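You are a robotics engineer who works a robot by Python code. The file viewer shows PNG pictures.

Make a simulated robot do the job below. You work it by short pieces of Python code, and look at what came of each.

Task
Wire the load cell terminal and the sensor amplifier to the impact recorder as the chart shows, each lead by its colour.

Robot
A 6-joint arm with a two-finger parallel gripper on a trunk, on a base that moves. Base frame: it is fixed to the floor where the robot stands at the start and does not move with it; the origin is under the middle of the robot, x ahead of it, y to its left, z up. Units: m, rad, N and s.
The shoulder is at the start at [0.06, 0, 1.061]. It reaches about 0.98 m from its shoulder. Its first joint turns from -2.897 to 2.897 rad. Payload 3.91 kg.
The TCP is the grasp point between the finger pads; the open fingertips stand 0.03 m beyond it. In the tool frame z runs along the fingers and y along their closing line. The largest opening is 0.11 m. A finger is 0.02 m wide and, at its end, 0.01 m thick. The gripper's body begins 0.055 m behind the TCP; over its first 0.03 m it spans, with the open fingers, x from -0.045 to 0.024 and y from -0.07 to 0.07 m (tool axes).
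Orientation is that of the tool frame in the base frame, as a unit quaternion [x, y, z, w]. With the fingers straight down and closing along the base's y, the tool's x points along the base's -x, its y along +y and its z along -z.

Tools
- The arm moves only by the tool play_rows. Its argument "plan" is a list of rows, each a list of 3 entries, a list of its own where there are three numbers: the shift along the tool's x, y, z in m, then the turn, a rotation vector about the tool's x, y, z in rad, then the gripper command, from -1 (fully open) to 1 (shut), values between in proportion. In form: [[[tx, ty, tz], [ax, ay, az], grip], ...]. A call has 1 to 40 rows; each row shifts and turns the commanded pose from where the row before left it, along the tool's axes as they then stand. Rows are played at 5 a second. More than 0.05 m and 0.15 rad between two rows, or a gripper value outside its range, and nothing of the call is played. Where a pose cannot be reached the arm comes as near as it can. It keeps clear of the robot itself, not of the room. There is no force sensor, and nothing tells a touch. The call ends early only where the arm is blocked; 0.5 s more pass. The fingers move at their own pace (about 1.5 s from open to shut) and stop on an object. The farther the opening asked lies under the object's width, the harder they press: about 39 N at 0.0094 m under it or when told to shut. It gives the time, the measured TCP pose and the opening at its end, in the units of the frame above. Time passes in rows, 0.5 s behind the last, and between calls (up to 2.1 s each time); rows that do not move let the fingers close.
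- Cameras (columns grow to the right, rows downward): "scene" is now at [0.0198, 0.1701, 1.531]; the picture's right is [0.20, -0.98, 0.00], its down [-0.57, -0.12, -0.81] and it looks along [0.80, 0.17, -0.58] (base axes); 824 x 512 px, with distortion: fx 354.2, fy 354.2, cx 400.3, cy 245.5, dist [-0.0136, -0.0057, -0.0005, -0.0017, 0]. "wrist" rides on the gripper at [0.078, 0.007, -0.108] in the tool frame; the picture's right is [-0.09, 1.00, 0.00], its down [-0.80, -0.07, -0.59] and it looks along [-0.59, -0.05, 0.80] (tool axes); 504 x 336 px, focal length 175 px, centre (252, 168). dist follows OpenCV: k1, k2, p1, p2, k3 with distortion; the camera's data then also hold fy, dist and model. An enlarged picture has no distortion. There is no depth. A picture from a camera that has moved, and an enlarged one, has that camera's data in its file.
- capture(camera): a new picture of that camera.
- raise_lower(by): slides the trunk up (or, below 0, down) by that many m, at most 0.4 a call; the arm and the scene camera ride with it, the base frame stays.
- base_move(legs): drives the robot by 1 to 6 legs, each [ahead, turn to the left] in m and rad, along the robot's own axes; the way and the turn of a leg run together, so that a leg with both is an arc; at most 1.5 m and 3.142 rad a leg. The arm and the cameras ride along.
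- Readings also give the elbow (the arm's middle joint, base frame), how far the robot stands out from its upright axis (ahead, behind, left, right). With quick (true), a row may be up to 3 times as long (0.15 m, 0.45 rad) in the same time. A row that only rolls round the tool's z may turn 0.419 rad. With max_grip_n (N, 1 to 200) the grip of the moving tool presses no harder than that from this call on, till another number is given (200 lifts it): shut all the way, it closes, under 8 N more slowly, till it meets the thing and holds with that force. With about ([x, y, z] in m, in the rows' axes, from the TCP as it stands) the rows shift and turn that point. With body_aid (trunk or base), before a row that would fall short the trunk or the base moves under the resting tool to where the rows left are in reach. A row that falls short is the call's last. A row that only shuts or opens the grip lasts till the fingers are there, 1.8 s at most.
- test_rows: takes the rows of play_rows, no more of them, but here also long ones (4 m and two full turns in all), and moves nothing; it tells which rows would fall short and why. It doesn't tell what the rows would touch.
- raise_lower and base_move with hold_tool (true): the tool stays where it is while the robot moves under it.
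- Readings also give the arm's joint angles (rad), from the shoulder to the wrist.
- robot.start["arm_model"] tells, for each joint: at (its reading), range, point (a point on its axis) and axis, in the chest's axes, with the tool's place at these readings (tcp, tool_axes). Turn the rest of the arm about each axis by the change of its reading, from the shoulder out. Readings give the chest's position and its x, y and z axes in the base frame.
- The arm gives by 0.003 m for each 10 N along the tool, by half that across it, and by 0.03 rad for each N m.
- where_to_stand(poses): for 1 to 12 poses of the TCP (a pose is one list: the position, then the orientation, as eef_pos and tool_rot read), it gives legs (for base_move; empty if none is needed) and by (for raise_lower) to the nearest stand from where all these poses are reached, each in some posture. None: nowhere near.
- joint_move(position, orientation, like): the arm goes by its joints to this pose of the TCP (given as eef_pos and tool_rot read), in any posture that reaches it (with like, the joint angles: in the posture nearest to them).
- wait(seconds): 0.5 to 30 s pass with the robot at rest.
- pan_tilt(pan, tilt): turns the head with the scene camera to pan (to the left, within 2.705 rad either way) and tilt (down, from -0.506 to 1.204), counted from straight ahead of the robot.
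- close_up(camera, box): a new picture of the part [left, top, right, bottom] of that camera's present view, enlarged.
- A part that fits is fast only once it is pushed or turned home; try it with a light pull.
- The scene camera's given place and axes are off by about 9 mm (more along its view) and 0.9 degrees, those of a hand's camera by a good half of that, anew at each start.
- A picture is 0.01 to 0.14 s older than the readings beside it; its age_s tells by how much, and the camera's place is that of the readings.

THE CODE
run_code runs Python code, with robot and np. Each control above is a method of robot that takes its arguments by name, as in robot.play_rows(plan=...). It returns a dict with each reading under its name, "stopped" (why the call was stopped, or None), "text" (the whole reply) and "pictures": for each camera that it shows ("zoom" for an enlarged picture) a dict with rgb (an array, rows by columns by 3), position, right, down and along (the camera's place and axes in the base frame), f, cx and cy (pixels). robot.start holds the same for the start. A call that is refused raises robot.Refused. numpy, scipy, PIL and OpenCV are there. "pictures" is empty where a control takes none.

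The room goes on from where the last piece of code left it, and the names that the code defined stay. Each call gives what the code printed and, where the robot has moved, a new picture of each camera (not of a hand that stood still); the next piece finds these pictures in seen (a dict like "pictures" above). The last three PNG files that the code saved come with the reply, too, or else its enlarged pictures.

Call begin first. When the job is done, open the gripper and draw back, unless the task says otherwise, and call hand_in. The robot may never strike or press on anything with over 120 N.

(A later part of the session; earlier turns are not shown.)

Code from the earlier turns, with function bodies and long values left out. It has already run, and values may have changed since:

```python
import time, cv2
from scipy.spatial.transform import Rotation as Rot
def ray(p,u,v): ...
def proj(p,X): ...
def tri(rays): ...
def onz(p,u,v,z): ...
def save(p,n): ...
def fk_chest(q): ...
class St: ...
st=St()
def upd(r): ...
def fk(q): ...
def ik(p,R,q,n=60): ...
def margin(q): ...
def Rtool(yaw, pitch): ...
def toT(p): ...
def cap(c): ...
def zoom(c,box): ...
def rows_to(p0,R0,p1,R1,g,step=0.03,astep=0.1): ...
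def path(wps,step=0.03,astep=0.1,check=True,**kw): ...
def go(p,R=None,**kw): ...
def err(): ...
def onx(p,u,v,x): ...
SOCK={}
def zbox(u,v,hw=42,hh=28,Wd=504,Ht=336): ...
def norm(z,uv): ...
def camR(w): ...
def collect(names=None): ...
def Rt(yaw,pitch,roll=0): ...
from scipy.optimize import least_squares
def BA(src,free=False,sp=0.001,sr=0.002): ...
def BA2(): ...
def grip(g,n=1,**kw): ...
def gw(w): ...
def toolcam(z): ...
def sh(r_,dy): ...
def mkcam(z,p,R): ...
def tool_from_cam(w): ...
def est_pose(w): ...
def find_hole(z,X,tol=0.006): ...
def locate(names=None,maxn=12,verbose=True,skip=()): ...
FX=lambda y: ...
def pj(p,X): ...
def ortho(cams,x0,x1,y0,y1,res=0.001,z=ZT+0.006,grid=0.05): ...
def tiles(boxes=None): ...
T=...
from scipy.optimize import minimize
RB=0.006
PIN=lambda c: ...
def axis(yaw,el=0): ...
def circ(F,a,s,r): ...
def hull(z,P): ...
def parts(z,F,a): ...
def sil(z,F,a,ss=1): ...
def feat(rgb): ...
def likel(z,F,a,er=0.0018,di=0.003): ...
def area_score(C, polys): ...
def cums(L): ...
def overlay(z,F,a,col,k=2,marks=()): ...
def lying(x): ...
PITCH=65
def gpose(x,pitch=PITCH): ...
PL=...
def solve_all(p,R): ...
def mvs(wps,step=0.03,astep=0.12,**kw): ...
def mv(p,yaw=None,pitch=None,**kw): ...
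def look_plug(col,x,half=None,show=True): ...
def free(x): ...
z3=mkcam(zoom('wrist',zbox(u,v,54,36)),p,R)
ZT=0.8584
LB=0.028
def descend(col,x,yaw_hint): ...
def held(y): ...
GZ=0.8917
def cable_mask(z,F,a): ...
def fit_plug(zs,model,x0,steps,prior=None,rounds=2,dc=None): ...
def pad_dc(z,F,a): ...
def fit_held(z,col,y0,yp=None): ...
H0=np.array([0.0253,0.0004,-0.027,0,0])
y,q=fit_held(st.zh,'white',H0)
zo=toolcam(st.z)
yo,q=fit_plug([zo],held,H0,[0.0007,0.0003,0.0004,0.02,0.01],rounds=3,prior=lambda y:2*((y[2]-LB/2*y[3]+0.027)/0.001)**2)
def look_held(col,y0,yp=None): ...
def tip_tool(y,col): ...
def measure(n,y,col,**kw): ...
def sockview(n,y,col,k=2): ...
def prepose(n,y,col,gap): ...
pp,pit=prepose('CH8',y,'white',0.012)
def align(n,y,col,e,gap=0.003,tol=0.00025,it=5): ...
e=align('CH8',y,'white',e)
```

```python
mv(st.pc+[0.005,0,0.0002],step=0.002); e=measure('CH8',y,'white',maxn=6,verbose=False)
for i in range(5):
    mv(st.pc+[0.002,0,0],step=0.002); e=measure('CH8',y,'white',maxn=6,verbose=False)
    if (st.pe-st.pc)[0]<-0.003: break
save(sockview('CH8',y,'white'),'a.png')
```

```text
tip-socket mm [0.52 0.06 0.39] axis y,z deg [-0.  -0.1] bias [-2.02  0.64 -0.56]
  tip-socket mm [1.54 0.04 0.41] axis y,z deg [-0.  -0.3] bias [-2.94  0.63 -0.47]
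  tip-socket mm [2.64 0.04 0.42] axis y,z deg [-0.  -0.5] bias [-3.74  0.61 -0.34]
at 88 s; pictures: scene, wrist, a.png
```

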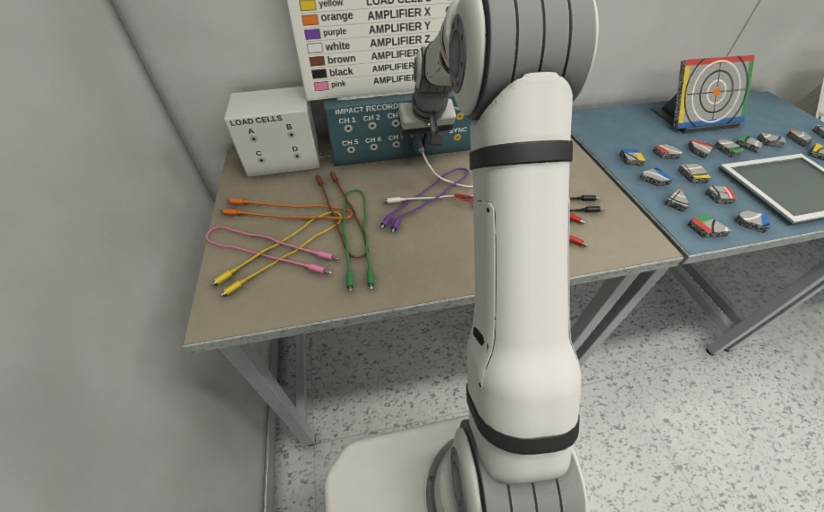

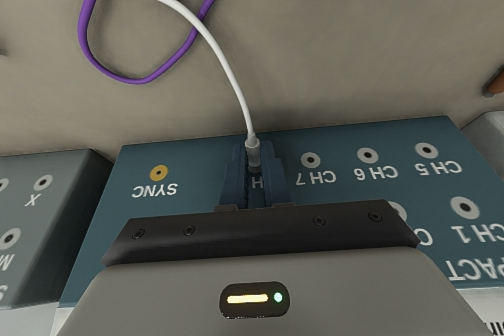

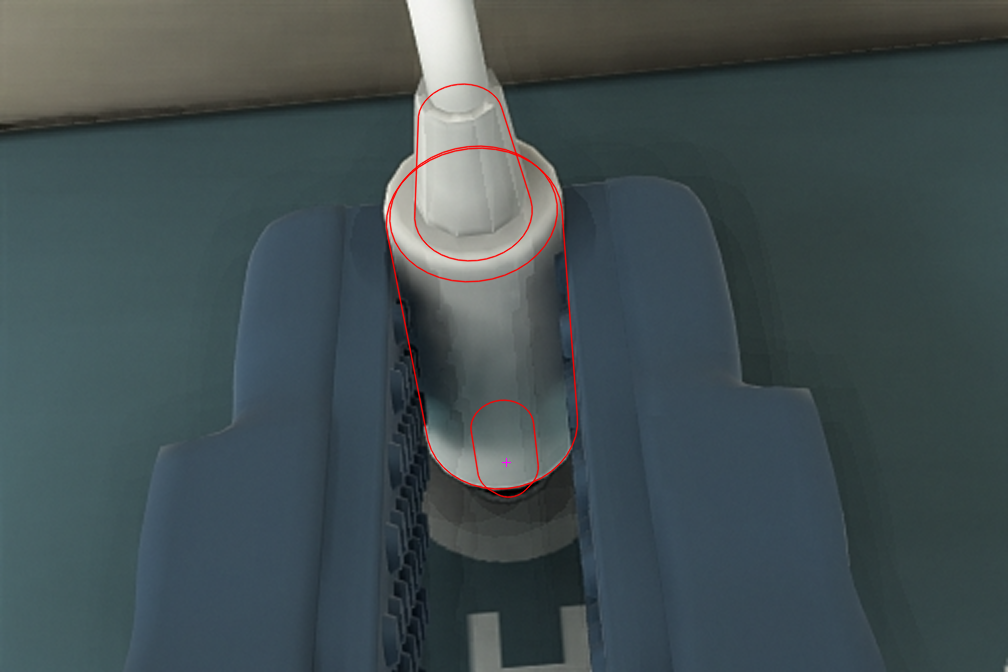

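```python
y3,im=look_held('white',y+[-0.0015,0,0.001,0.05,0]); save(overlay(st.zh,*held(y3),'white',2),'a.png')
mv(st.pc+[-0.012,0,0],step=0.004)
y4,im=look_held('white',y3)
e=measure('CH8',y4,'white',maxn=6,verbose=False)
save(sockview('CH8',y4,'white'),'b.png')
save(zoom('scene',[385,120,465,170]),'c.png')
```

```text
held [ 23.14   0.59 -24.75] el,yaw [ 5.2 -0.2] q 0.78 w 0.0104
held [ 23.64   0.39 -23.7 ] el,yaw [ 8.2 -0.4] q 0.8 w 0.0104
  tip-socket mm [-7.53  0.61  3.94] axis y,z deg [-0.3  7.7] bias [-0.5   1.46 -1.19]
at 89 s; pictures: scene, wrist, a.png, b.png, c.png
```

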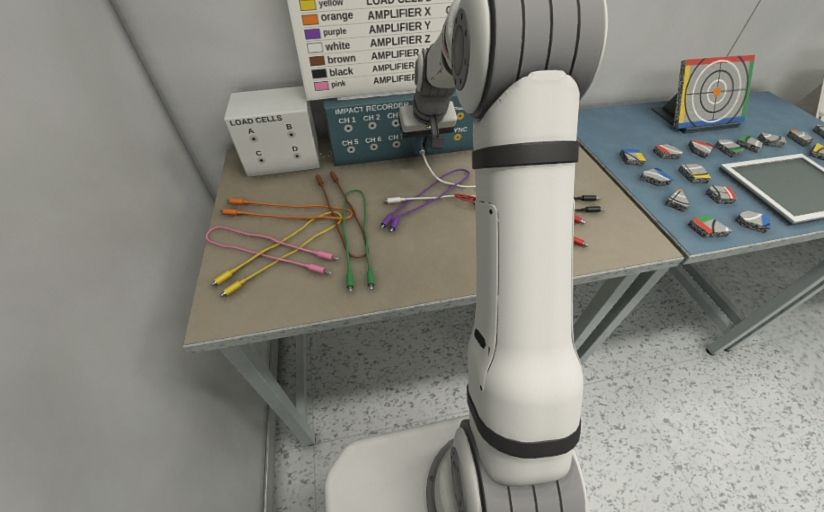

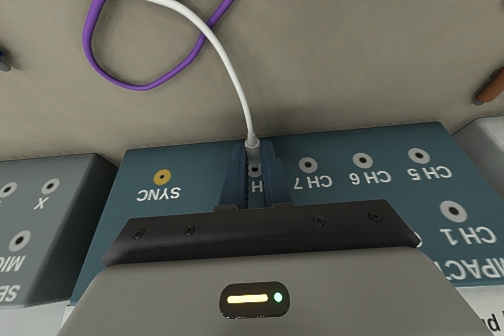

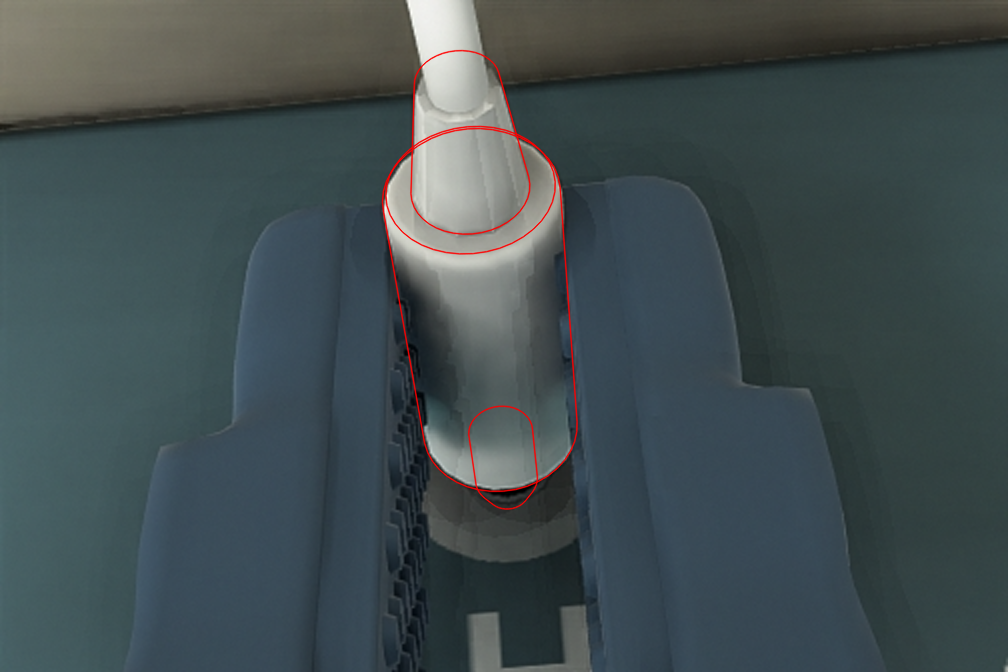

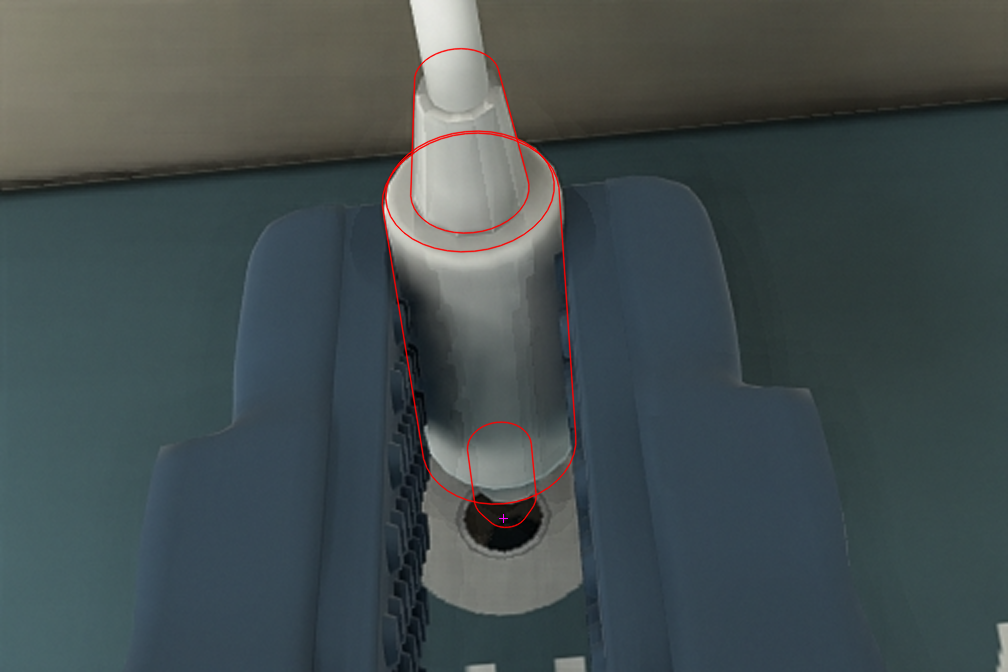

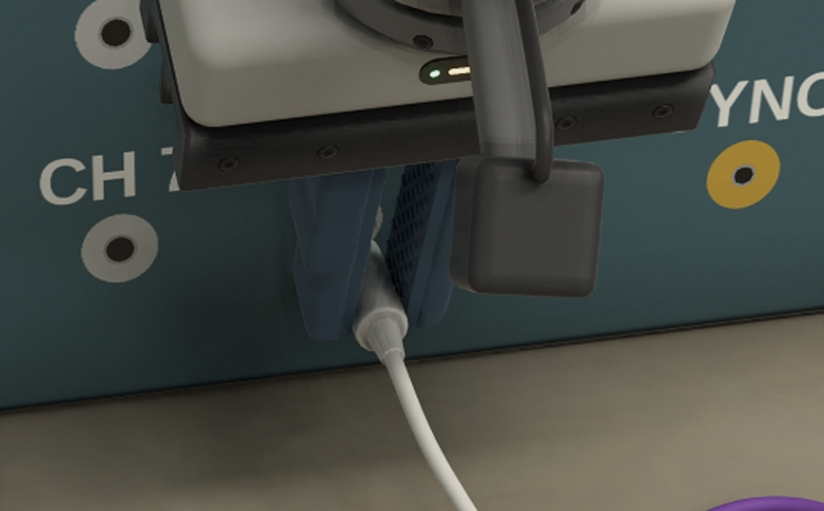

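```python
b=st.pe-st.pc
mvs([([0.825,-0.075,0.925],0,PITCH),(np.array([0.825,-0.075,GZ+0.001])-b,)],step=0.01)
grip(gw(0.03)); print(*err())
x=np.array([st.p[0]+0.023-0.014,st.p[1],0.0])
x,im=look_plug('white',x,half=42); save(im,'a.png')
```

```text
p [ 0.8243 -0.0772  0.8928] dp(mm) [-1.2 -0.8 -1.1] dR(mrad) [-0.2 -1.   0.2] w 0.0299 q [ 0.098  0.489  0.     1.747  0.087  0.473 -0.166] cz 0.9411
Traceback (most recent call last):
  File "code22", line 21, in fit_plug
    n=len(x); o=minimize(cost,np.zeros(n),method='Nelder-Mead',options=dict(initial_simplex=np.vstack([np.zeros(n),np.eye(n)*(1 if it==0 else .4)]),xatol=0.01,fatol=0.01,maxfev=900))
                ~~~~~~~~^^^^^^^^^^^^^^^^^^^^^^^^^^^^^^^^^^^^^^^^^^^^^^^^^^^^^^^^^^^^^^^^^^^^^^^^^^^^^^^^^^^^^^^^^^^^^^^^^^^^^^^^^^^^^^^^^^^^^^^^^^^^^^^^^^^^^^^^^^^^^^^^^^^^^^^^^^^^^^
  File "code22", line 20, in cost
    return -sum(area_score(C,parts(z,F,a))/s**2 for z,C,s in zip(zs,Cs,ss))+(prior(xx) if prior else 0)
            ~~~^^^^^^^^^^^^^^^^^^^^^^^^^^^^^^^^^^^^^^^^^^^^^^^^^^^^^^^^^^^^
  File "code22", line 20, in <genexpr>
    return -sum(area_score(C,parts(z,F,a))/s**2 for z,C,s in zip(zs,Cs,ss))+(prior(xx) if prior else 0)
                ~~~~~~~~~~^^^^^^^^^^^^^^^^
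  File "code16", line 38, in area_score
    q=np.roll(p,-1,0); t=(ys[:,None]-p[:,1])/np.where(q[:,1]==p[:,1],1e-9,q[:,1]-p[:,1]); x=p[:,0]+t*(q[:,0]-p[:,0]); ok=(t>=0)&(t<=1)
                          ~~~~~~~~~~^~~~~~~
numpy._core._exceptions._ArrayMemoryError: Unable to allocate 13.2 GiB for an array with shape (38468560, 46) and data type float64
at 92 s; pictures: scene, wrist, 393_zoom.png
```

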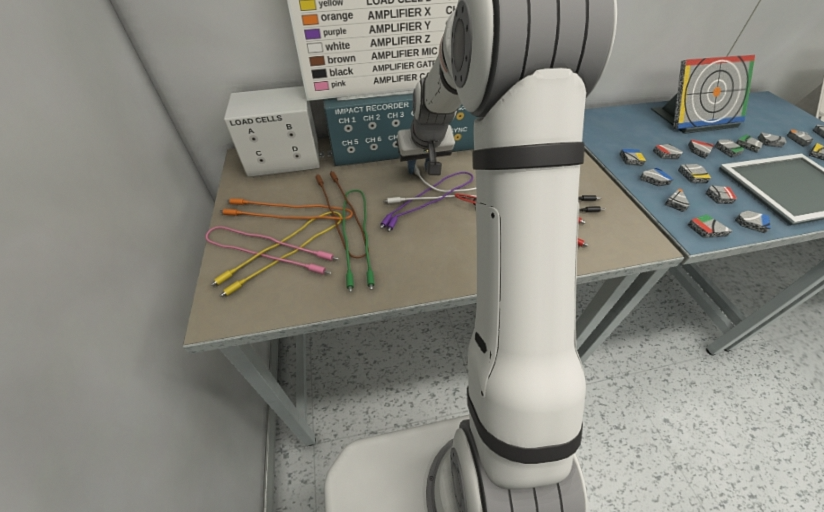

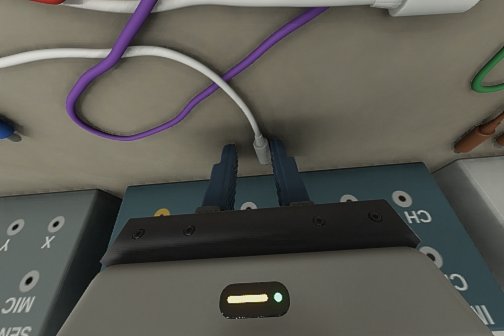

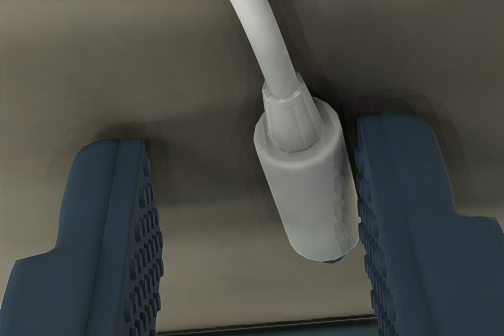

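```python
COLF={}
for c,l in PL.items():
    if c=='brown': continue
    fs=[]
    for x_,y_,a_ in l:
        X=np.array([x_,y_,ZT+RB])
        for z in T:
            u,v,d=pj(z,X)
            vv=(v-z['cy'])/z['f']*174.6+168
            if 5<u<499 and 5<v<331 and vv<200: fs.append(feat(z['rgb'])[int(v),int(u)])
    COLF[c]=np.median(fs,0); print(c,len(fs),COLF[c])
f=feat(z3['rgb']); print('table',f[20,100],f[250,250])
w=cap('wrist'); f=feat(w['rgb']); print('brown',f[140,470],f[143,466],'finger',f[180,220],f[180,290],'table',f[100,350],f[120,60])
zz=zoom('wrist',[430,100,504,160]); f=feat(zz['rgb']); save(zz,'a.png'); print(zz['rgb'].shape, f[220,250])
```

```text
blue 4 [-0.3738  0.3542  0.86  ]
white 5 [-0.01   -0.0344  1.0459]
purple 7 [0.3687 0.6055 0.9611]
orange 4 [ 0.5449 -0.8038  0.9495]
yellow 5 [ 0.106  -1.0256  1.0085]
pink 5 [0.4102 0.1526 1.0296]
green 6 [-0.4868 -0.3755  0.9473]
red 5 [ 0.7114 -0.0637  0.9859]
black 4 [-0.009  -0.0134  0.9344]
table [ 0.0321 -0.121   0.9029] [ 0.0178 -0.1447  0.923 ]
brown [ 0.3788 -0.4092  0.826 ] [ 0.3928 -0.3948  0.8212] finger [-0.2449  0.1355  0.8049] [-0.2265  0.1397  0.7956] table [ 0.0342 -0.1297  0.9546] [ 0.0329 -0.1212  0.9987]
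(336, 504, 3) [ 0.0481 -0.1193  0.7092]
at 92 s; pictures: a.png
```

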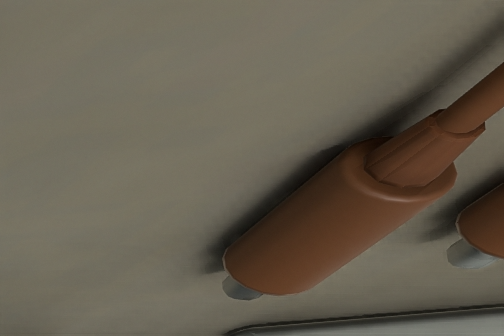

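```python
CH=dict(blue=(-0.8,0.7,0.55),purple=(0.45,0.75,0.35),orange=(0.6,-0.9,0.6),yellow=(0.11,-1.1,0.45),pink=(0.42,0.15,0.25),green=(-0.6,-0.45,0.3),red=(1.1,-0.1,0.5),brown=(0.42,-0.43,0.2))
def cmask(rgb,col):
    f=feat(rgb)
    if col=='white': return (np.hypot(f[...,0]+0.005,f[...,1]+0.015)<0.06)&(f[...,2]>0.88)
    if col=='black': return (np.hypot(f[...,0]+0.005,f[...,1]-0.005)<0.075)&(f[...,2]<0.9)
    d=f[...,:2]-[0.03,-0.13]; c=np.array(CH[col][:2])-[0.03,-0.13]; m=np.linalg.norm(d,axis=-1)
    ok=(m>CH[col][2])&((d@c)/np.linalg.norm(c)/(m+1e-9)>np.cos(np.radians(18)))
    if col=='brown': ok&=m<0.75
    if col=='pink': ok&=m<0.75
    return ok
def coarse(z,col,x,rad=0.012,ar=0.4):
    C=cums(np.where(cmask(z['rgb'],col),1.,-1.)); best=(-1e9,x)
    for dx in np.arange(-rad,rad+1e-6,0.003):
        for dy in np.arange(-rad,rad+1e-6,0.003):
            for da in np.arange(-ar,ar+1e-6,0.2):
                xx=x+[dx,dy,da]; F,a=lying(xx); s=z['f']/((F-z['position'])@z['along'])/1000
                u,v,_=pj(z,F-a*0.014)
                if not(10<u<494 and 10<v<326): continue
                sc=area_score(C,parts(z,F,a))/s**2
                if sc>best[0]: best=(sc,xx)
    return best[1]
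def fit_plug(zs,model,x0,steps,prior=None,rounds=2,dc=None):
    x=np.array(x0,float);steps=np.array(steps,float)
    for it in range(rounds):
        F,a=model(x); Ls=[likel(z,F,a,*((0.002,0.004) if it==0 and dc is None else (0.0008,0.001))) for z in zs]
        Cs=[]
        for z,L in zip(zs,Ls):
            L=L.copy()
            if it>0 or dc is not None: L[cable_mask(z,F,a)]=0
            if dc is not None: L[dc(z,F,a)]=0
            Cs.append(cums(L)); st.L=L
        ss=[z['f']/((F-z['position'])@z['along'])/1000 for z in zs]
        def cost(y):
            if np.abs(y).max()>4: return 1e6
            xx=x+y*steps; F,a=model(xx)
            return -sum(area_score(C,parts(z,F,a))/s**2 for z,C,s in zip(zs,Cs,ss))+(prior(xx) if prior else 0)
        n=len(x); o=minimize(cost,np.zeros(n),method='Nelder-Mead',options=dict(initial_simplex=np.vstack([np.zeros(n),np.eye(n)*(1 if it==0 else .4)]),xatol=0.01,fatol=0.01,maxfev=900))
        x=x+o.x*steps
    F,a=model(x); return x,float(np.mean([L[sil(z,F,a)>0].mean() for z,L in zip(zs,Ls)]))
def look_plug(col,x,half=None,rad=0.0):
    w=cap('wrist');p,R=est_pose(w);wc=mkcam(w,p,R)
    F,a=lying(x);c=F-a*0.016;u,v=proj(wc,c)[0];d=(c-wc['position'])@wc['along']
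    hw=half or int(max(42,174.6/d*0.042)/3)*3
    z=mkcam(zoom('wrist',zbox(u,v,hw,hw*2//3)),p,R); st.z=z;st.pe,st.Re=p,R
    if rad: x=coarse(z,col,np.array(x),rad)
    x,q=fit_plug([z],lying,x,[0.0015,0.0015,0.08],rounds=3); st.qual=q
    print(col,'fit',np.round(x[:2],4),round(np.degrees(x[2]),1),'q',round(q,2),'tool z',round(p[2],4),'bias',np.round((p-st.pc)*1000,1))
    return x,overlay(z,*lying(x),col,1)
mv(st.pc+[0,0,0.03],step=0.015)
x,im0=look_plug('white',np.array([0.833,-0.069,0.1]),rad=0.012)
x,im=descend('white',x,0)
save(np.hstack([im0,im]),'a.png')
```

```text
white fit [ 0.803  -0.0713] 48.9 q 0.21 tool z 0.9237 bias [-0.1  0.3 -0.2]
white fit [ 0.8078 -0.0815] 103.8 q 0.11 tool z 0.9072 bias [-0.8  0.8 -0.7]
white fit [ 0.8106 -0.0915] 128.2 q 0.3 tool z 0.8909 bias [-0.1  0.2 -1.4]
at 98 s; pictures: scene, wrist, a.png
```

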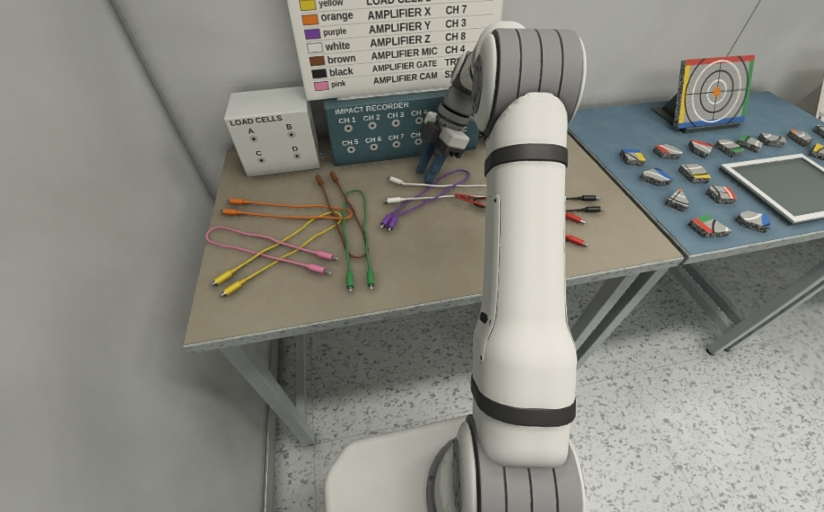

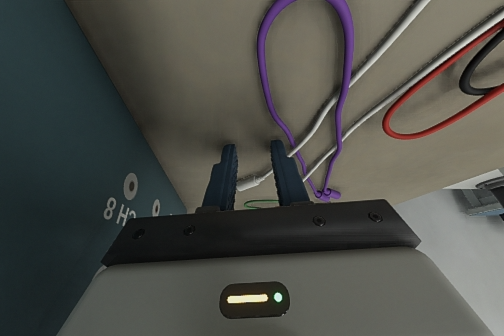

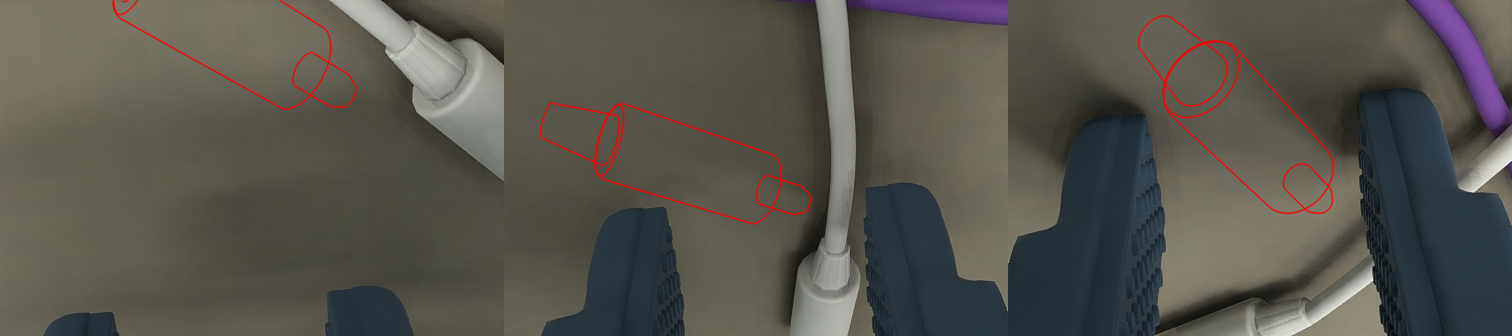

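```python
def need(q=0.75):
    if st.qual<q: raise RuntimeError(f'poor fit {st.qual:.2f}')
def descend(col,x,yaw_hint):
    un=lambda a: yaw_hint+((np.degrees(a)-yaw_hint+180)%360-180)
    need()
    p,R=gpose(x); b=st.pe-st.pc
    mv(p+[0,0,0.016]-b,un(x[2]),PITCH,step=0.02)
    b1=b; x,im=look_plug(col,x); save(im,'d.png'); need(); b=st.pe-st.pc; b[2]=(b[2]*2+b1[2])/3
    p,R=gpose(x); p-=R[:,1]*0.0005
    mvs([(p+[0,0,0.008]-b,un(x[2])),(p-b-[0,0,0.0003],)],step=0.008)
    x2,im2=look_plug(col,x,half=42)
    return x2,np.hstack([im,im2])
mvs([(st.pc+[0,0,0.05],),([0.78,-0.02,0.96],70)])
w=cap('wrist');p,R=est_pose(w)
z=mkcam(zoom('wrist',[144,24,360,168]),p,R)
save(ortho([z],0.70,0.88,-0.12,0.08,0.0003,grid=0.02),'a.png')
```

```text
at 100 s; pictures: scene, wrist, a.png
```

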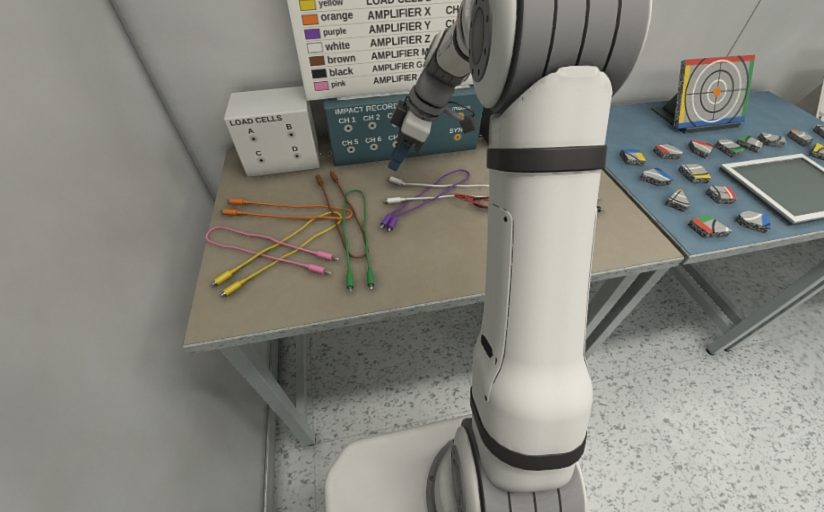

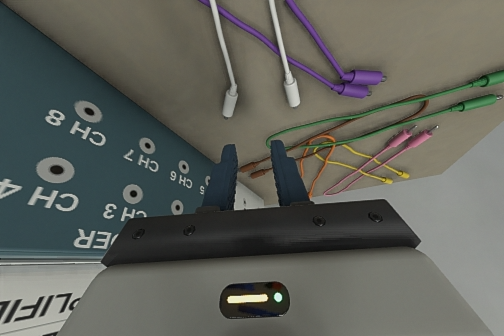

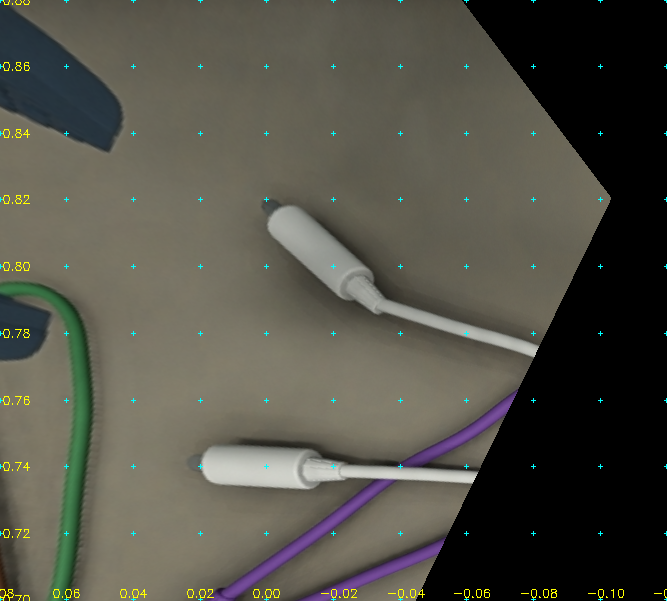

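```python
def hover(col,x,yaw,rad=0.009,via=(),h=0.055):
    x=np.array([x[0],x[1],np.radians(yaw)]); p,R=gpose(x)
    mvs(list(via)+[(p+[0,0,h],yaw,PITCH)])
    x,im=look_plug(col,x,rad=rad); save(im,'d.png'); return x,im
def close_on(col,x):
    F,a=lying(x); Rl=st.Re@Rtool(0,PITCH).T; h=Rl.T@(F-st.pe)
    zo=toolcam(st.z)
    y0=np.array([h[0],h[1],h[2],0,0.]); y0[4]=np.arctan2(*(Rl.T@a)[[1,0]])
    print('before closing',np.round(h*1000,2))
    grip(1)
    y0[1]=0.0006;y0[4]=0
    y,im=look_held(col,y0)
    return y,y0,im
st.g=gw(0.03)
x,im0=hover('white',(0.804,-0.016),48)
x,im=descend('white',x,48)
y,y0,i2=close_on('white',x)
save(np.vstack([np.hstack([im0,i2]),im]),'a.png')
```

```text
white fit [ 0.8055 -0.0141] 48.0 q 1.0 tool z 0.9464 bias [-0.9  0.6 -0.3]
white fit [ 0.8037 -0.015 ] 47.9 q 0.98 tool z 0.9071 bias [-0.8  0.3 -0.9]
white fit [ 0.8047 -0.015 ] 48.1 q 0.97 tool z 0.8916 bias [-0.7 -0.3 -0.5]
before closing [ 25.99   0.23 -27.17]
held [ 25.79   0.77 -25.96] el,yaw [3.9 0.6] q 0.82 w 0.011
at 104 s; pictures: scene, wrist, d.png, a.png
```

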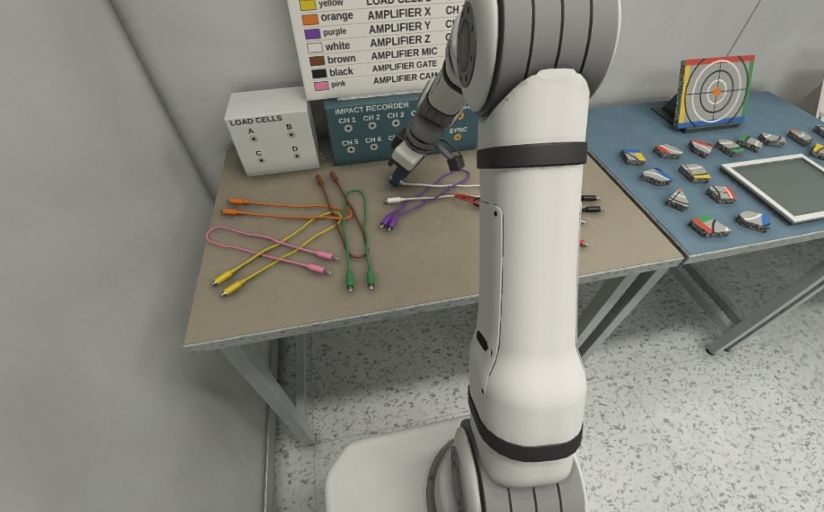

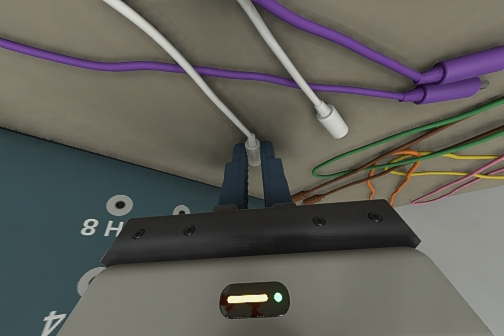

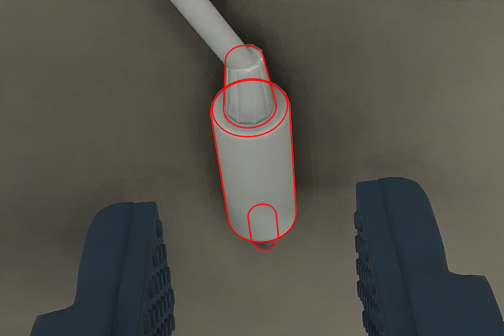

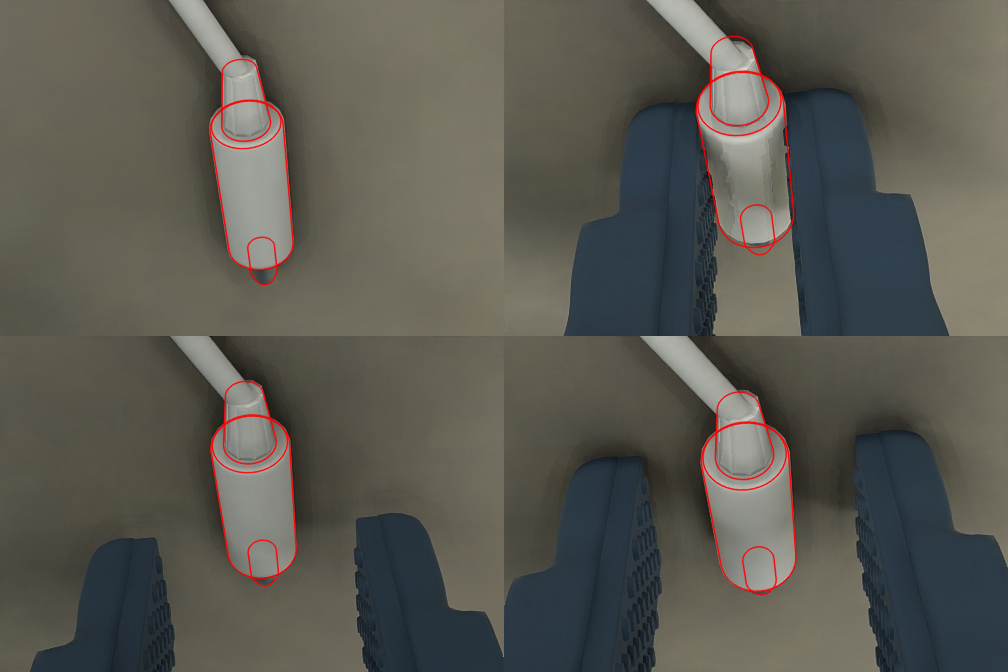

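```python
y=y0.copy(); y[1]=0.0007
pp,pit=prepose('CH8',y,'white',0.010)
mvs([(st.pc+[0,0,0.04],),([0.80,-0.07,0.94],15),([0.82,pp[1],pp[2]+0.003],0,pit),(pp,)],step=0.02); print(*err())
e=measure('CH8',y,'white',maxn=7)
save(sockview('CH8',y,'white',3)[100:900,400:1100],'a.png')
```

```text
p [ 0.8506 -0.0898  0.9281] dp(mm) [-0.3 -1.2  0.4] dR(mrad) [ 0.9 -1.1  4.5] w 0.011 q [ 0.115  0.506  0.     1.613  0.086  0.59  -0.178] cz 0.9411
locate ['CH8', 'CH7', 'SYNC', 'CH6', 'CH5', 'X', 'Y'] corr [-0.2  0.5 -0.2 -1.1  0.  -0.4] maxres px 0.15
  tip-socket mm [-10.51   0.06   0.13] axis y,z deg [0.2 0. ] bias [-0.51  0.01  0.13]
at 107 s; pictures: scene, wrist, a.png
```

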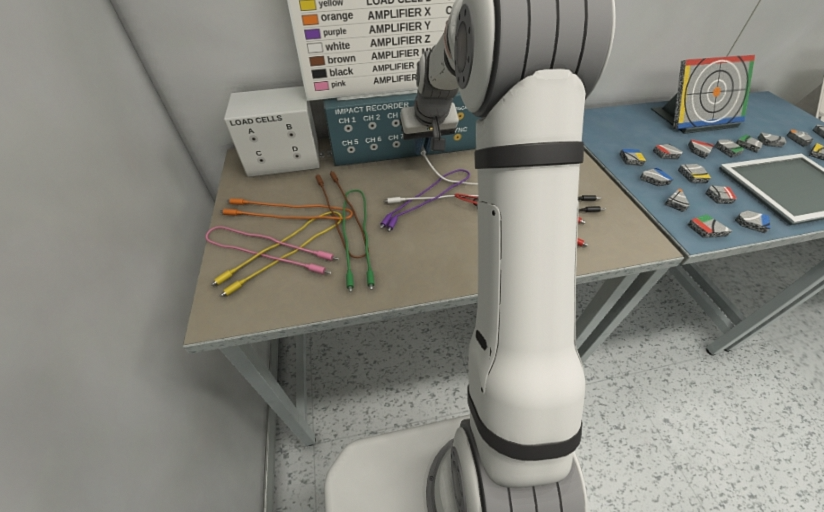

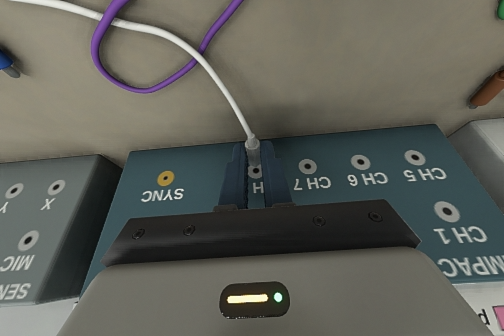

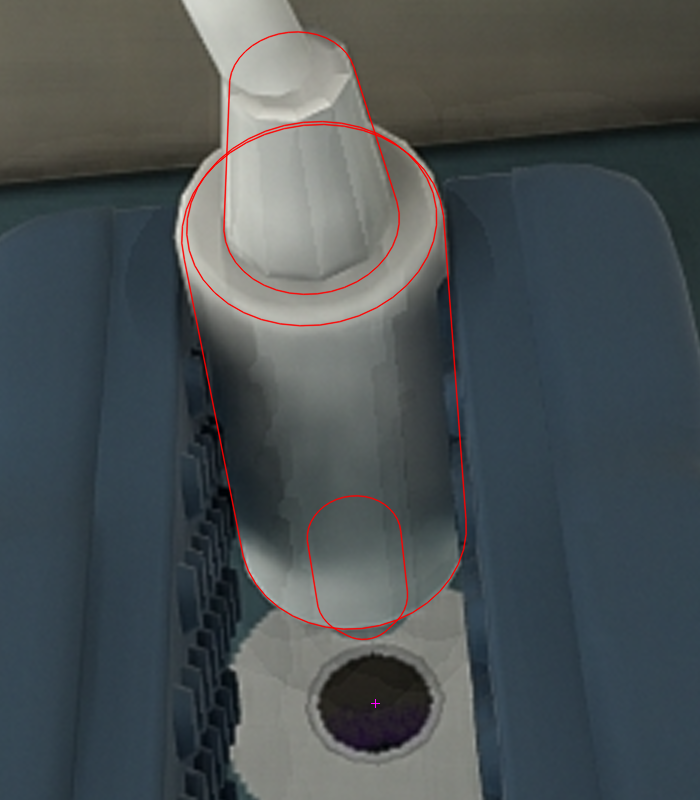

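```python
def meas(n,y,col,maxn=5):
    p,R,wc=locate(maxn=maxn,verbose=False); st.pe,st.Re=p,R
    return p+R@tip_tool(y,col)-SOCK[n]
def aim(n,y,col,e,tgt,tol=0.00015,it=5):
    tgt=np.array(tgt)
    for i in range(it):
        if np.hypot(*(e-tgt)[1:])<tol and abs(e[0]-tgt[0])<0.0006: break
        mv(st.pc+tgt-e,step=0.005); e=meas(n,y,col)
    return e
def probe(n,y,col,e,upto=0.004,step=0.0007,lagmax=0.0007):
    c0=st.pc.copy();e0=e.copy()
    while e[0]<upto:
        mv(st.pc+[step,0,0]); e=meas(n,y,col); lag=(st.pc-c0)[0]-(e-e0)[0]
        print('   e',np.round(e*1000,2),'lag',round(lag*1000,2))
        if lag>lagmax: return e,False
    return e,True
e=aim('CH8',y,'white',e,[-0.002,0,-0.0005]); print(e*1000)
e,ok=probe('CH8',y,'white',e)
save(sockview('CH8',y,'white',3)[100:900,400:1100],'a.png')
```

```text
[-2.5612 -0.1559  0.2959]
   e [-1.25 -0.33 -0.19] lag -0.61
   e [-1.35 -0.33 -0.11] lag 0.18
   e [-0.65 -0.19  0.36] lag 0.19
   e [-0.17 -0.09  0.47] lag 0.4
   e [ 0.19 -0.07  0.49] lag 0.75
at 112 s; pictures: scene, wrist, a.png
```

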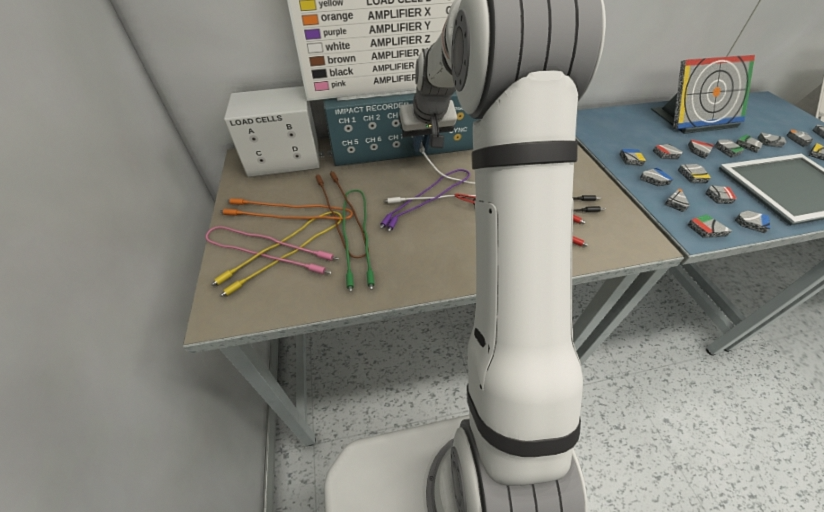

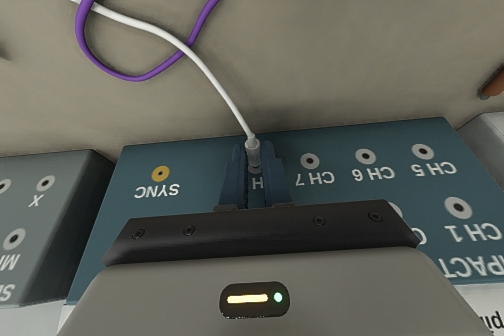

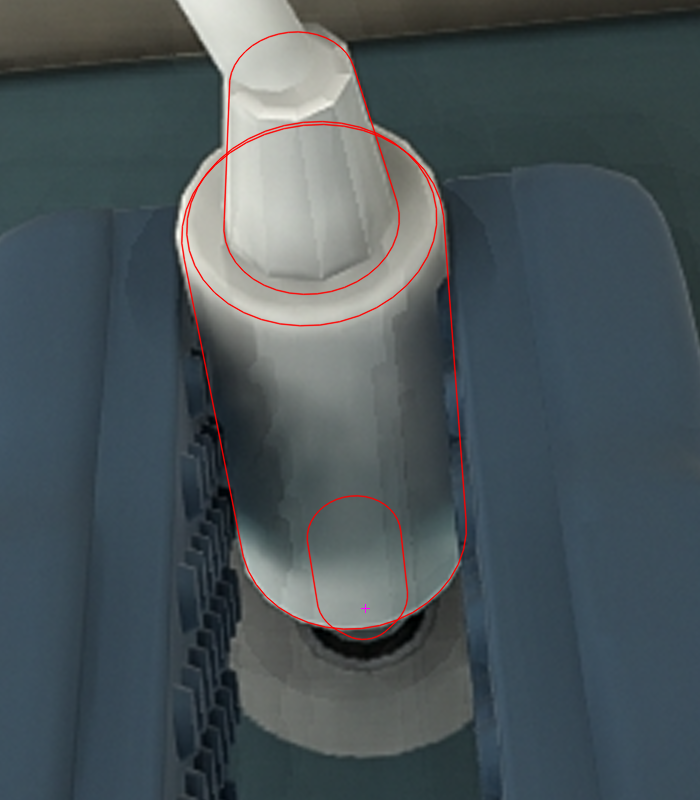

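```python
mv(st.pc+[-0.006,0,0],step=0.003)
def show(t):
    e=meas('CH8',y,'white'); print(t,'e',np.round(e*1000,2),'cmd',np.round((st.pc-c0)*1000,2),'bias',np.round((st.pe-st.pc)*1000,2),'dR',np.round(Rot.from_matrix(st.Re@st.Rc.T).as_rotvec()*1000,1),'chest z',st.cp[2]); return e
c0=st.pc.copy()
show('rest');show('rest')
upd(robot.wait(seconds=1.0)); show('wait')
for d in [(0,0,-0.5),(0,0,-0.5),(0,0,-0.5),(0,0,-0.5),(0,0,0.5),(0,0,0.5),(0,0,0.5),(0,0,0.5),(0,.5,0),(0,.5,0),(0,-.5,0),(0,-.5,0),(.7,0,0),(.7,0,0),(.7,0,0)]:
    mv(st.pc+np.array(d)/1000); show(d)
```

```text
rest e [-4.91 -0.1  -0.42] cmd [0. 0. 0.] bias [-0.62  0.12 -0.76] dR [-1.4 -0.2  3.5] chest z 0.9410999999999999
rest e [-4.91 -0.1  -0.42] cmd [0. 0. 0.] bias [-0.62  0.11 -0.76] dR [-1.4 -0.2  3.5] chest z 0.9410999999999999
wait e [-4.83 -0.08 -0.6 ] cmd [0. 0. 0.] bias [-0.54  0.14 -0.94] dR [-1.3 -0.2  3.5] chest z 0.9410999999999999
(0, 0, -0.5) e [-4.82 -0.06 -0.61] cmd [ 0.   0.  -0.5] bias [-0.53  0.16 -0.45] dR [-1.3 -0.2  3.4] chest z 0.9410999999999999
(0, 0, -0.5) e [-4.6   0.01 -0.92] cmd [ 0.  0. -1.] bias [-0.28  0.23 -0.21] dR [-1.4  1.1  3.3] chest z 0.9410999999999999
(0, 0, -0.5) e [-4.24  0.02 -2.41] cmd [ 0.   0.  -1.5] bias [ 0.06  0.23 -1.24] dR [-1.4  0.2  3.5] chest z 0.9410999999999999
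(0, 0, -0.5) e [-4.43  0.07 -2.29] cmd [ 0.  0. -2.] bias [-0.13  0.3  -0.62] dR [-1.6  0.2  3.2] chest z 0.9410999999999999
(0, 0, 0.5) e [-4.42  0.07 -2.26] cmd [ 0.   0.  -1.5] bias [-0.12  0.29 -1.09] dR [-1.5  0.2  3.4] chest z 0.9410999999999999
(0, 0, 0.5) e [-5.31  0.29 -1.28] cmd [ 0.  0. -1.] bias [-1.01  0.51 -0.6 ] dR [-1.4  0.2  3.4] chest z 0.9410999999999999
(0, 0, 0.5) e [-5.17  0.33 -1.5 ] cmd [ 0.   0.  -0.5] bias [-0.87  0.54 -1.32] dR [-1.4  0.4  3.5] chest z 0.9410999999999999
(0, 0, 0.5) e [-5.1   0.34 -1.02] cmd [0. 0. 0.] bias [-0.79  0.56 -1.34] dR [-1.2  0.4  3.3] chest z 0.9410999999999999
(0, 0.5, 0) e [-5.05  0.39 -0.8 ] cmd [0.  0.5 0. ] bias [-0.75  0.12 -1.12] dR [-1.3  0.3  3.2] chest z 0.9410999999999999
(0, 0.5, 0) e [-4.89  0.39 -0.24] cmd [0. 1. 0.] bias [-0.6  -0.39 -0.58] dR [-1.3 -0.2  3.4] chest z 0.9410999999999999
(0, -0.5, 0) e [-4.85  0.47 -0.06] cmd [0.  0.5 0. ] bias [-0.57  0.19 -0.41] dR [-1.4 -0.4  3.3] chest z 0.9410999999999999
(0, -0.5, 0) e [-4.68 -0.52 -0.72] cmd [0. 0. 0.] bias [-0.38 -0.31 -1.05] dR [-1.1  0.1  3.4] chest z 0.9410999999999999
(0.7, 0, 0) e [-4.68 -0.49 -0.73] cmd [0.7 0.  0. ] bias [-1.08 -0.27 -1.06] dR [-1.3  0.1  3.3] chest z 0.9410999999999999
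(0.7, 0, 0) e [-3.12  0.42 -1.31] cmd [1.4 0.  0. ] bias [-0.22  0.63 -1.64] dR [-1.5  0.2  3.5] chest z 0.9410999999999999
(0.7, 0, 0) e [-3.31  0.39 -1.08] cmd [2.1 0.  0. ] bias [-1.12  0.6  -1.42] dR [-1.4 -0.1  3.5] chest z 0.9410999999999999
at 119 s; pictures: scene, wrist, 648_zoom.png, 649_zoom.png, 650_zoom.png
```

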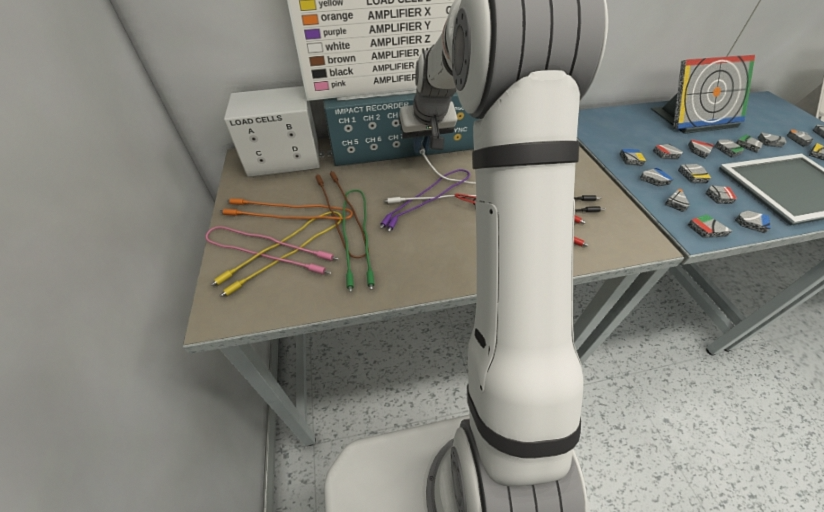

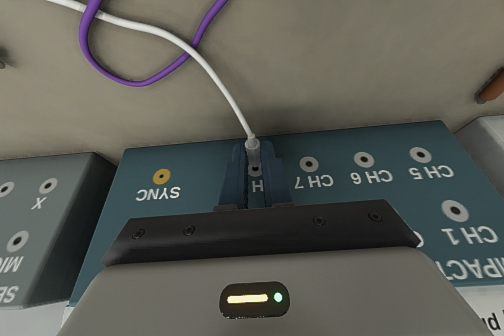

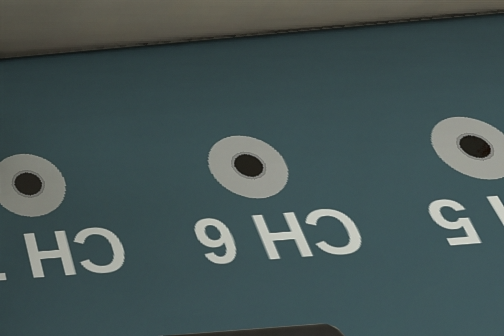

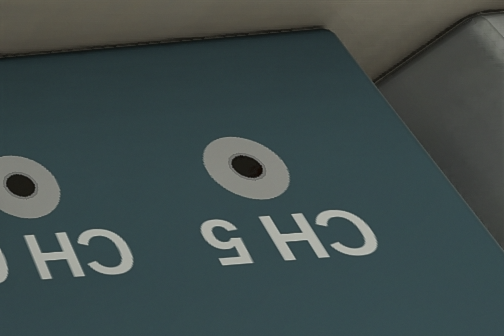

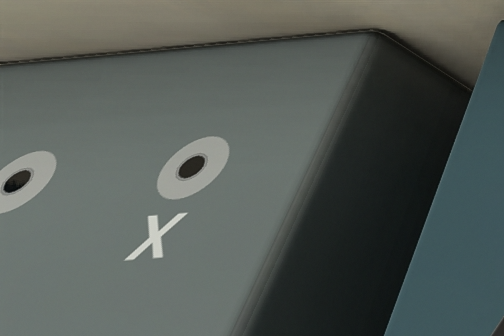

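```python
def stroke(n,y,col,e,tgt,tol=0.0002,it=6,back=0.005):
    tgt=np.array(tgt)
    for i in range(it):
        c=st.pc+(tgt-e)*(1 if i==0 else 0.7)
        mvs([(c-[back,0,0],),(c,)],step=0.0026)
        e=meas(n,y,col); print('   stroke',np.round(e*1000,2))
        if np.hypot(*(e-tgt)[1:])<tol: break
    return e
e=meas('CH8',y,'white')
e=stroke('CH8',y,'white',e,[-0.0015,0,-0.0005])
c0=st.pc.copy();e0=e.copy()
mv(st.pc+[0.003,0,0],step=0.0015); e=meas('CH8',y,'white'); print(np.round(e*1000,2),'lag',((st.pc-c0)-(e-e0))[0]*1000)
save(sockview('CH8',y,'white',3)[100:900,400:1100],'a.png')
```

```text
stroke [-1.13  0.12  0.37]
   stroke [-0.88 -0.64 -0.86]
   stroke [-1.79 -0.23 -0.45]
   stroke [-1.43  1.02 -0.76]
   stroke [-1.56  0.01 -1.02]
   stroke [-0.84 -0.   -0.63]
[1.09 0.02 0.35] lag 1.0702413599130711
at 127 s; pictures: scene, wrist, a.png
```

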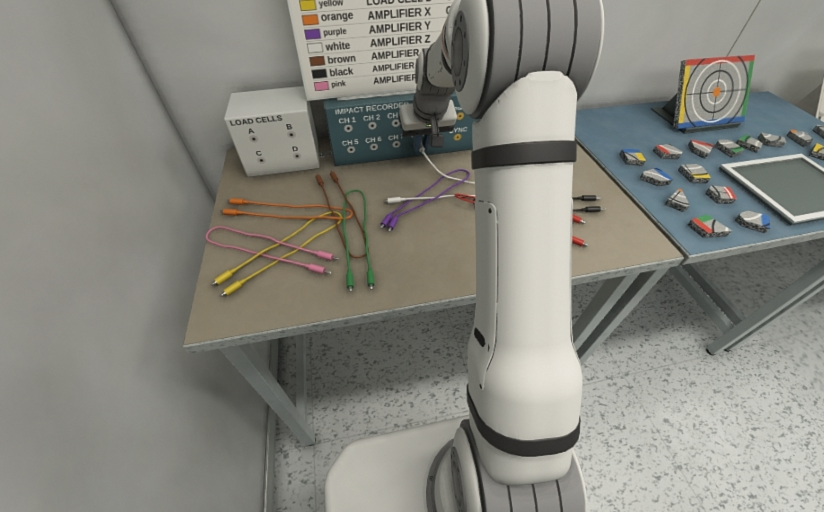

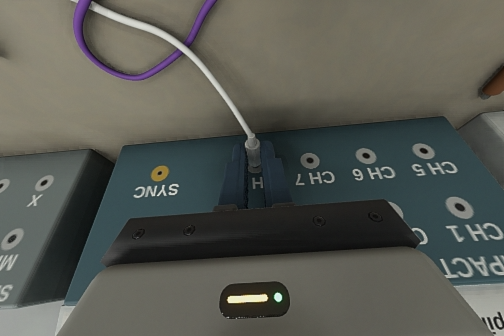

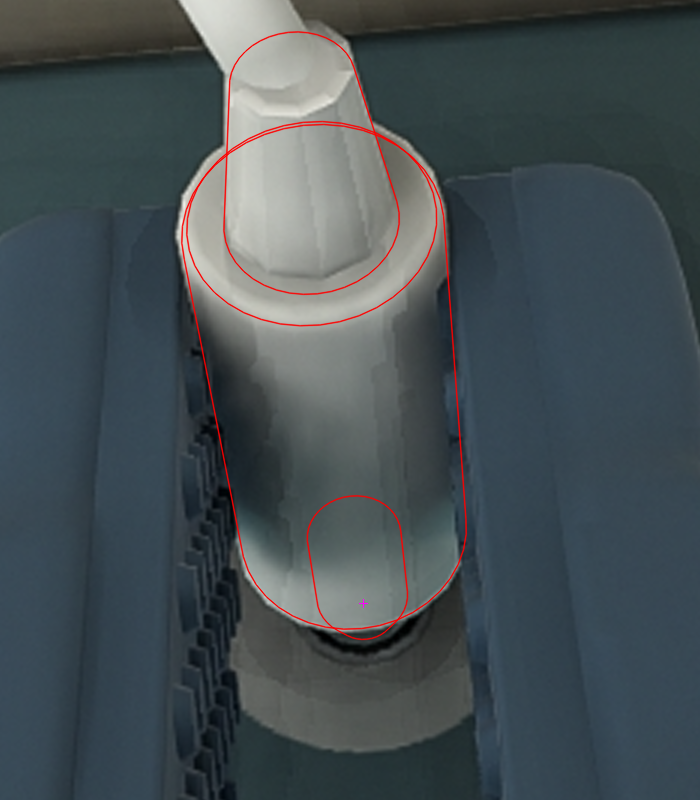

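```python
SC=dict(dp=np.zeros(3),dR=np.eye(3))
def scam(z):
    z=dict(z); M=camR(z); z['position']=z['position']+SC['dp']; z['right'],z['down'],z['along']=(SC['dR']@M).T; z['wrist']=False; return z
def szoom(X,hw=69,hh=43):
    s=scam(cap('scene')); u,v=proj(s,X)[0]
    return scam(zoom('scene',zbox(u,v,hw,hh,824,512)))
def scene_cal(names,tol=0.02):
    obs={}
    for n in names:
        z=szoom(SOCK[n]); b=find_hole2(z,SOCK[n],tol)
        if b: obs[n]=norm(z,b[1])
    M0=camR(z);o0=z['position']; Pw=np.array([SOCK[n] for n in obs]);ob=np.array(list(obs.values()))
    def res(x):
        c=(Pw-o0-x[:3])@(Rot.from_rotvec(x[3:]).as_matrix()@M0)
        return np.r_[((c[:,:2]/c[:,2:]-ob)*2125/0.3).ravel(),x[:3]/0.008,x[3:]/0.02]
    s=least_squares(res,np.zeros(6),x_scale=1e-3,loss='soft_l1',f_scale=2)
    SC['dp']=SC['dp']+s.x[:3];SC['dR']=Rot.from_rotvec(s.x[3:]).as_matrix()@SC['dR']
    print(list(obs),np.round(s.x*1000,1),'maxres',np.abs(s.fun[:-6]).max()*0.3)
def find_hole2(z,X,tol):
    for dy,dz in [(0,0)]+[(a,b) for a in np.arange(-tol,tol+1e-6,0.005) for b in np.arange(-tol,tol+1e-6,0.005)]:
        b=find_hole(z,X+[0,dy,dz],0.004)
        if b: return b
scene_cal(['A','B','C','D','CH1','CH5','CH6','CH2','CH7','SYNC'],0.015)
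scene_cal(['A','B','C','D','CH1','CH5','CH6','CH2','CH7','SYNC'],0.0)
zs=szoom(SOCK['CH8']+[-0.02,0,0]); zw=mkcam(zoom('wrist',[213,126,297,182]),st.pe,st.Re)
F,a=held(y);Fw,aw=st.pe+st.Re@F,st.Re@a
def crop(im,z,X,k,h):
    u,v,_=pj(z,np.array(X));u=int(u*k);v=int(v*k); return im[max(0,v-h):v+h,max(0,u-h):u+h]
save(crop(overlay(zs,Fw,aw,'white',6,marks=[SOCK['CH8']]),zs,Fw-aw*0.012,6,450),'a.png')
```

```text
['A', 'B', 'C', 'D', 'CH1', 'CH5', 'CH6', 'CH2', 'CH7', 'SYNC'] [ 13.5  -8.9 -20.2   8.2  -7.1  -0.6] maxres 0.23694440656219645
['A', 'B', 'C', 'D', 'CH1', 'CH5', 'CH6', 'CH2', 'CH7', 'SYNC'] [-0.1 -0.2 -0.2  0.1 -0.2  0.2] maxres 0.22707990332911793
at 127 s; pictures: a.png
```

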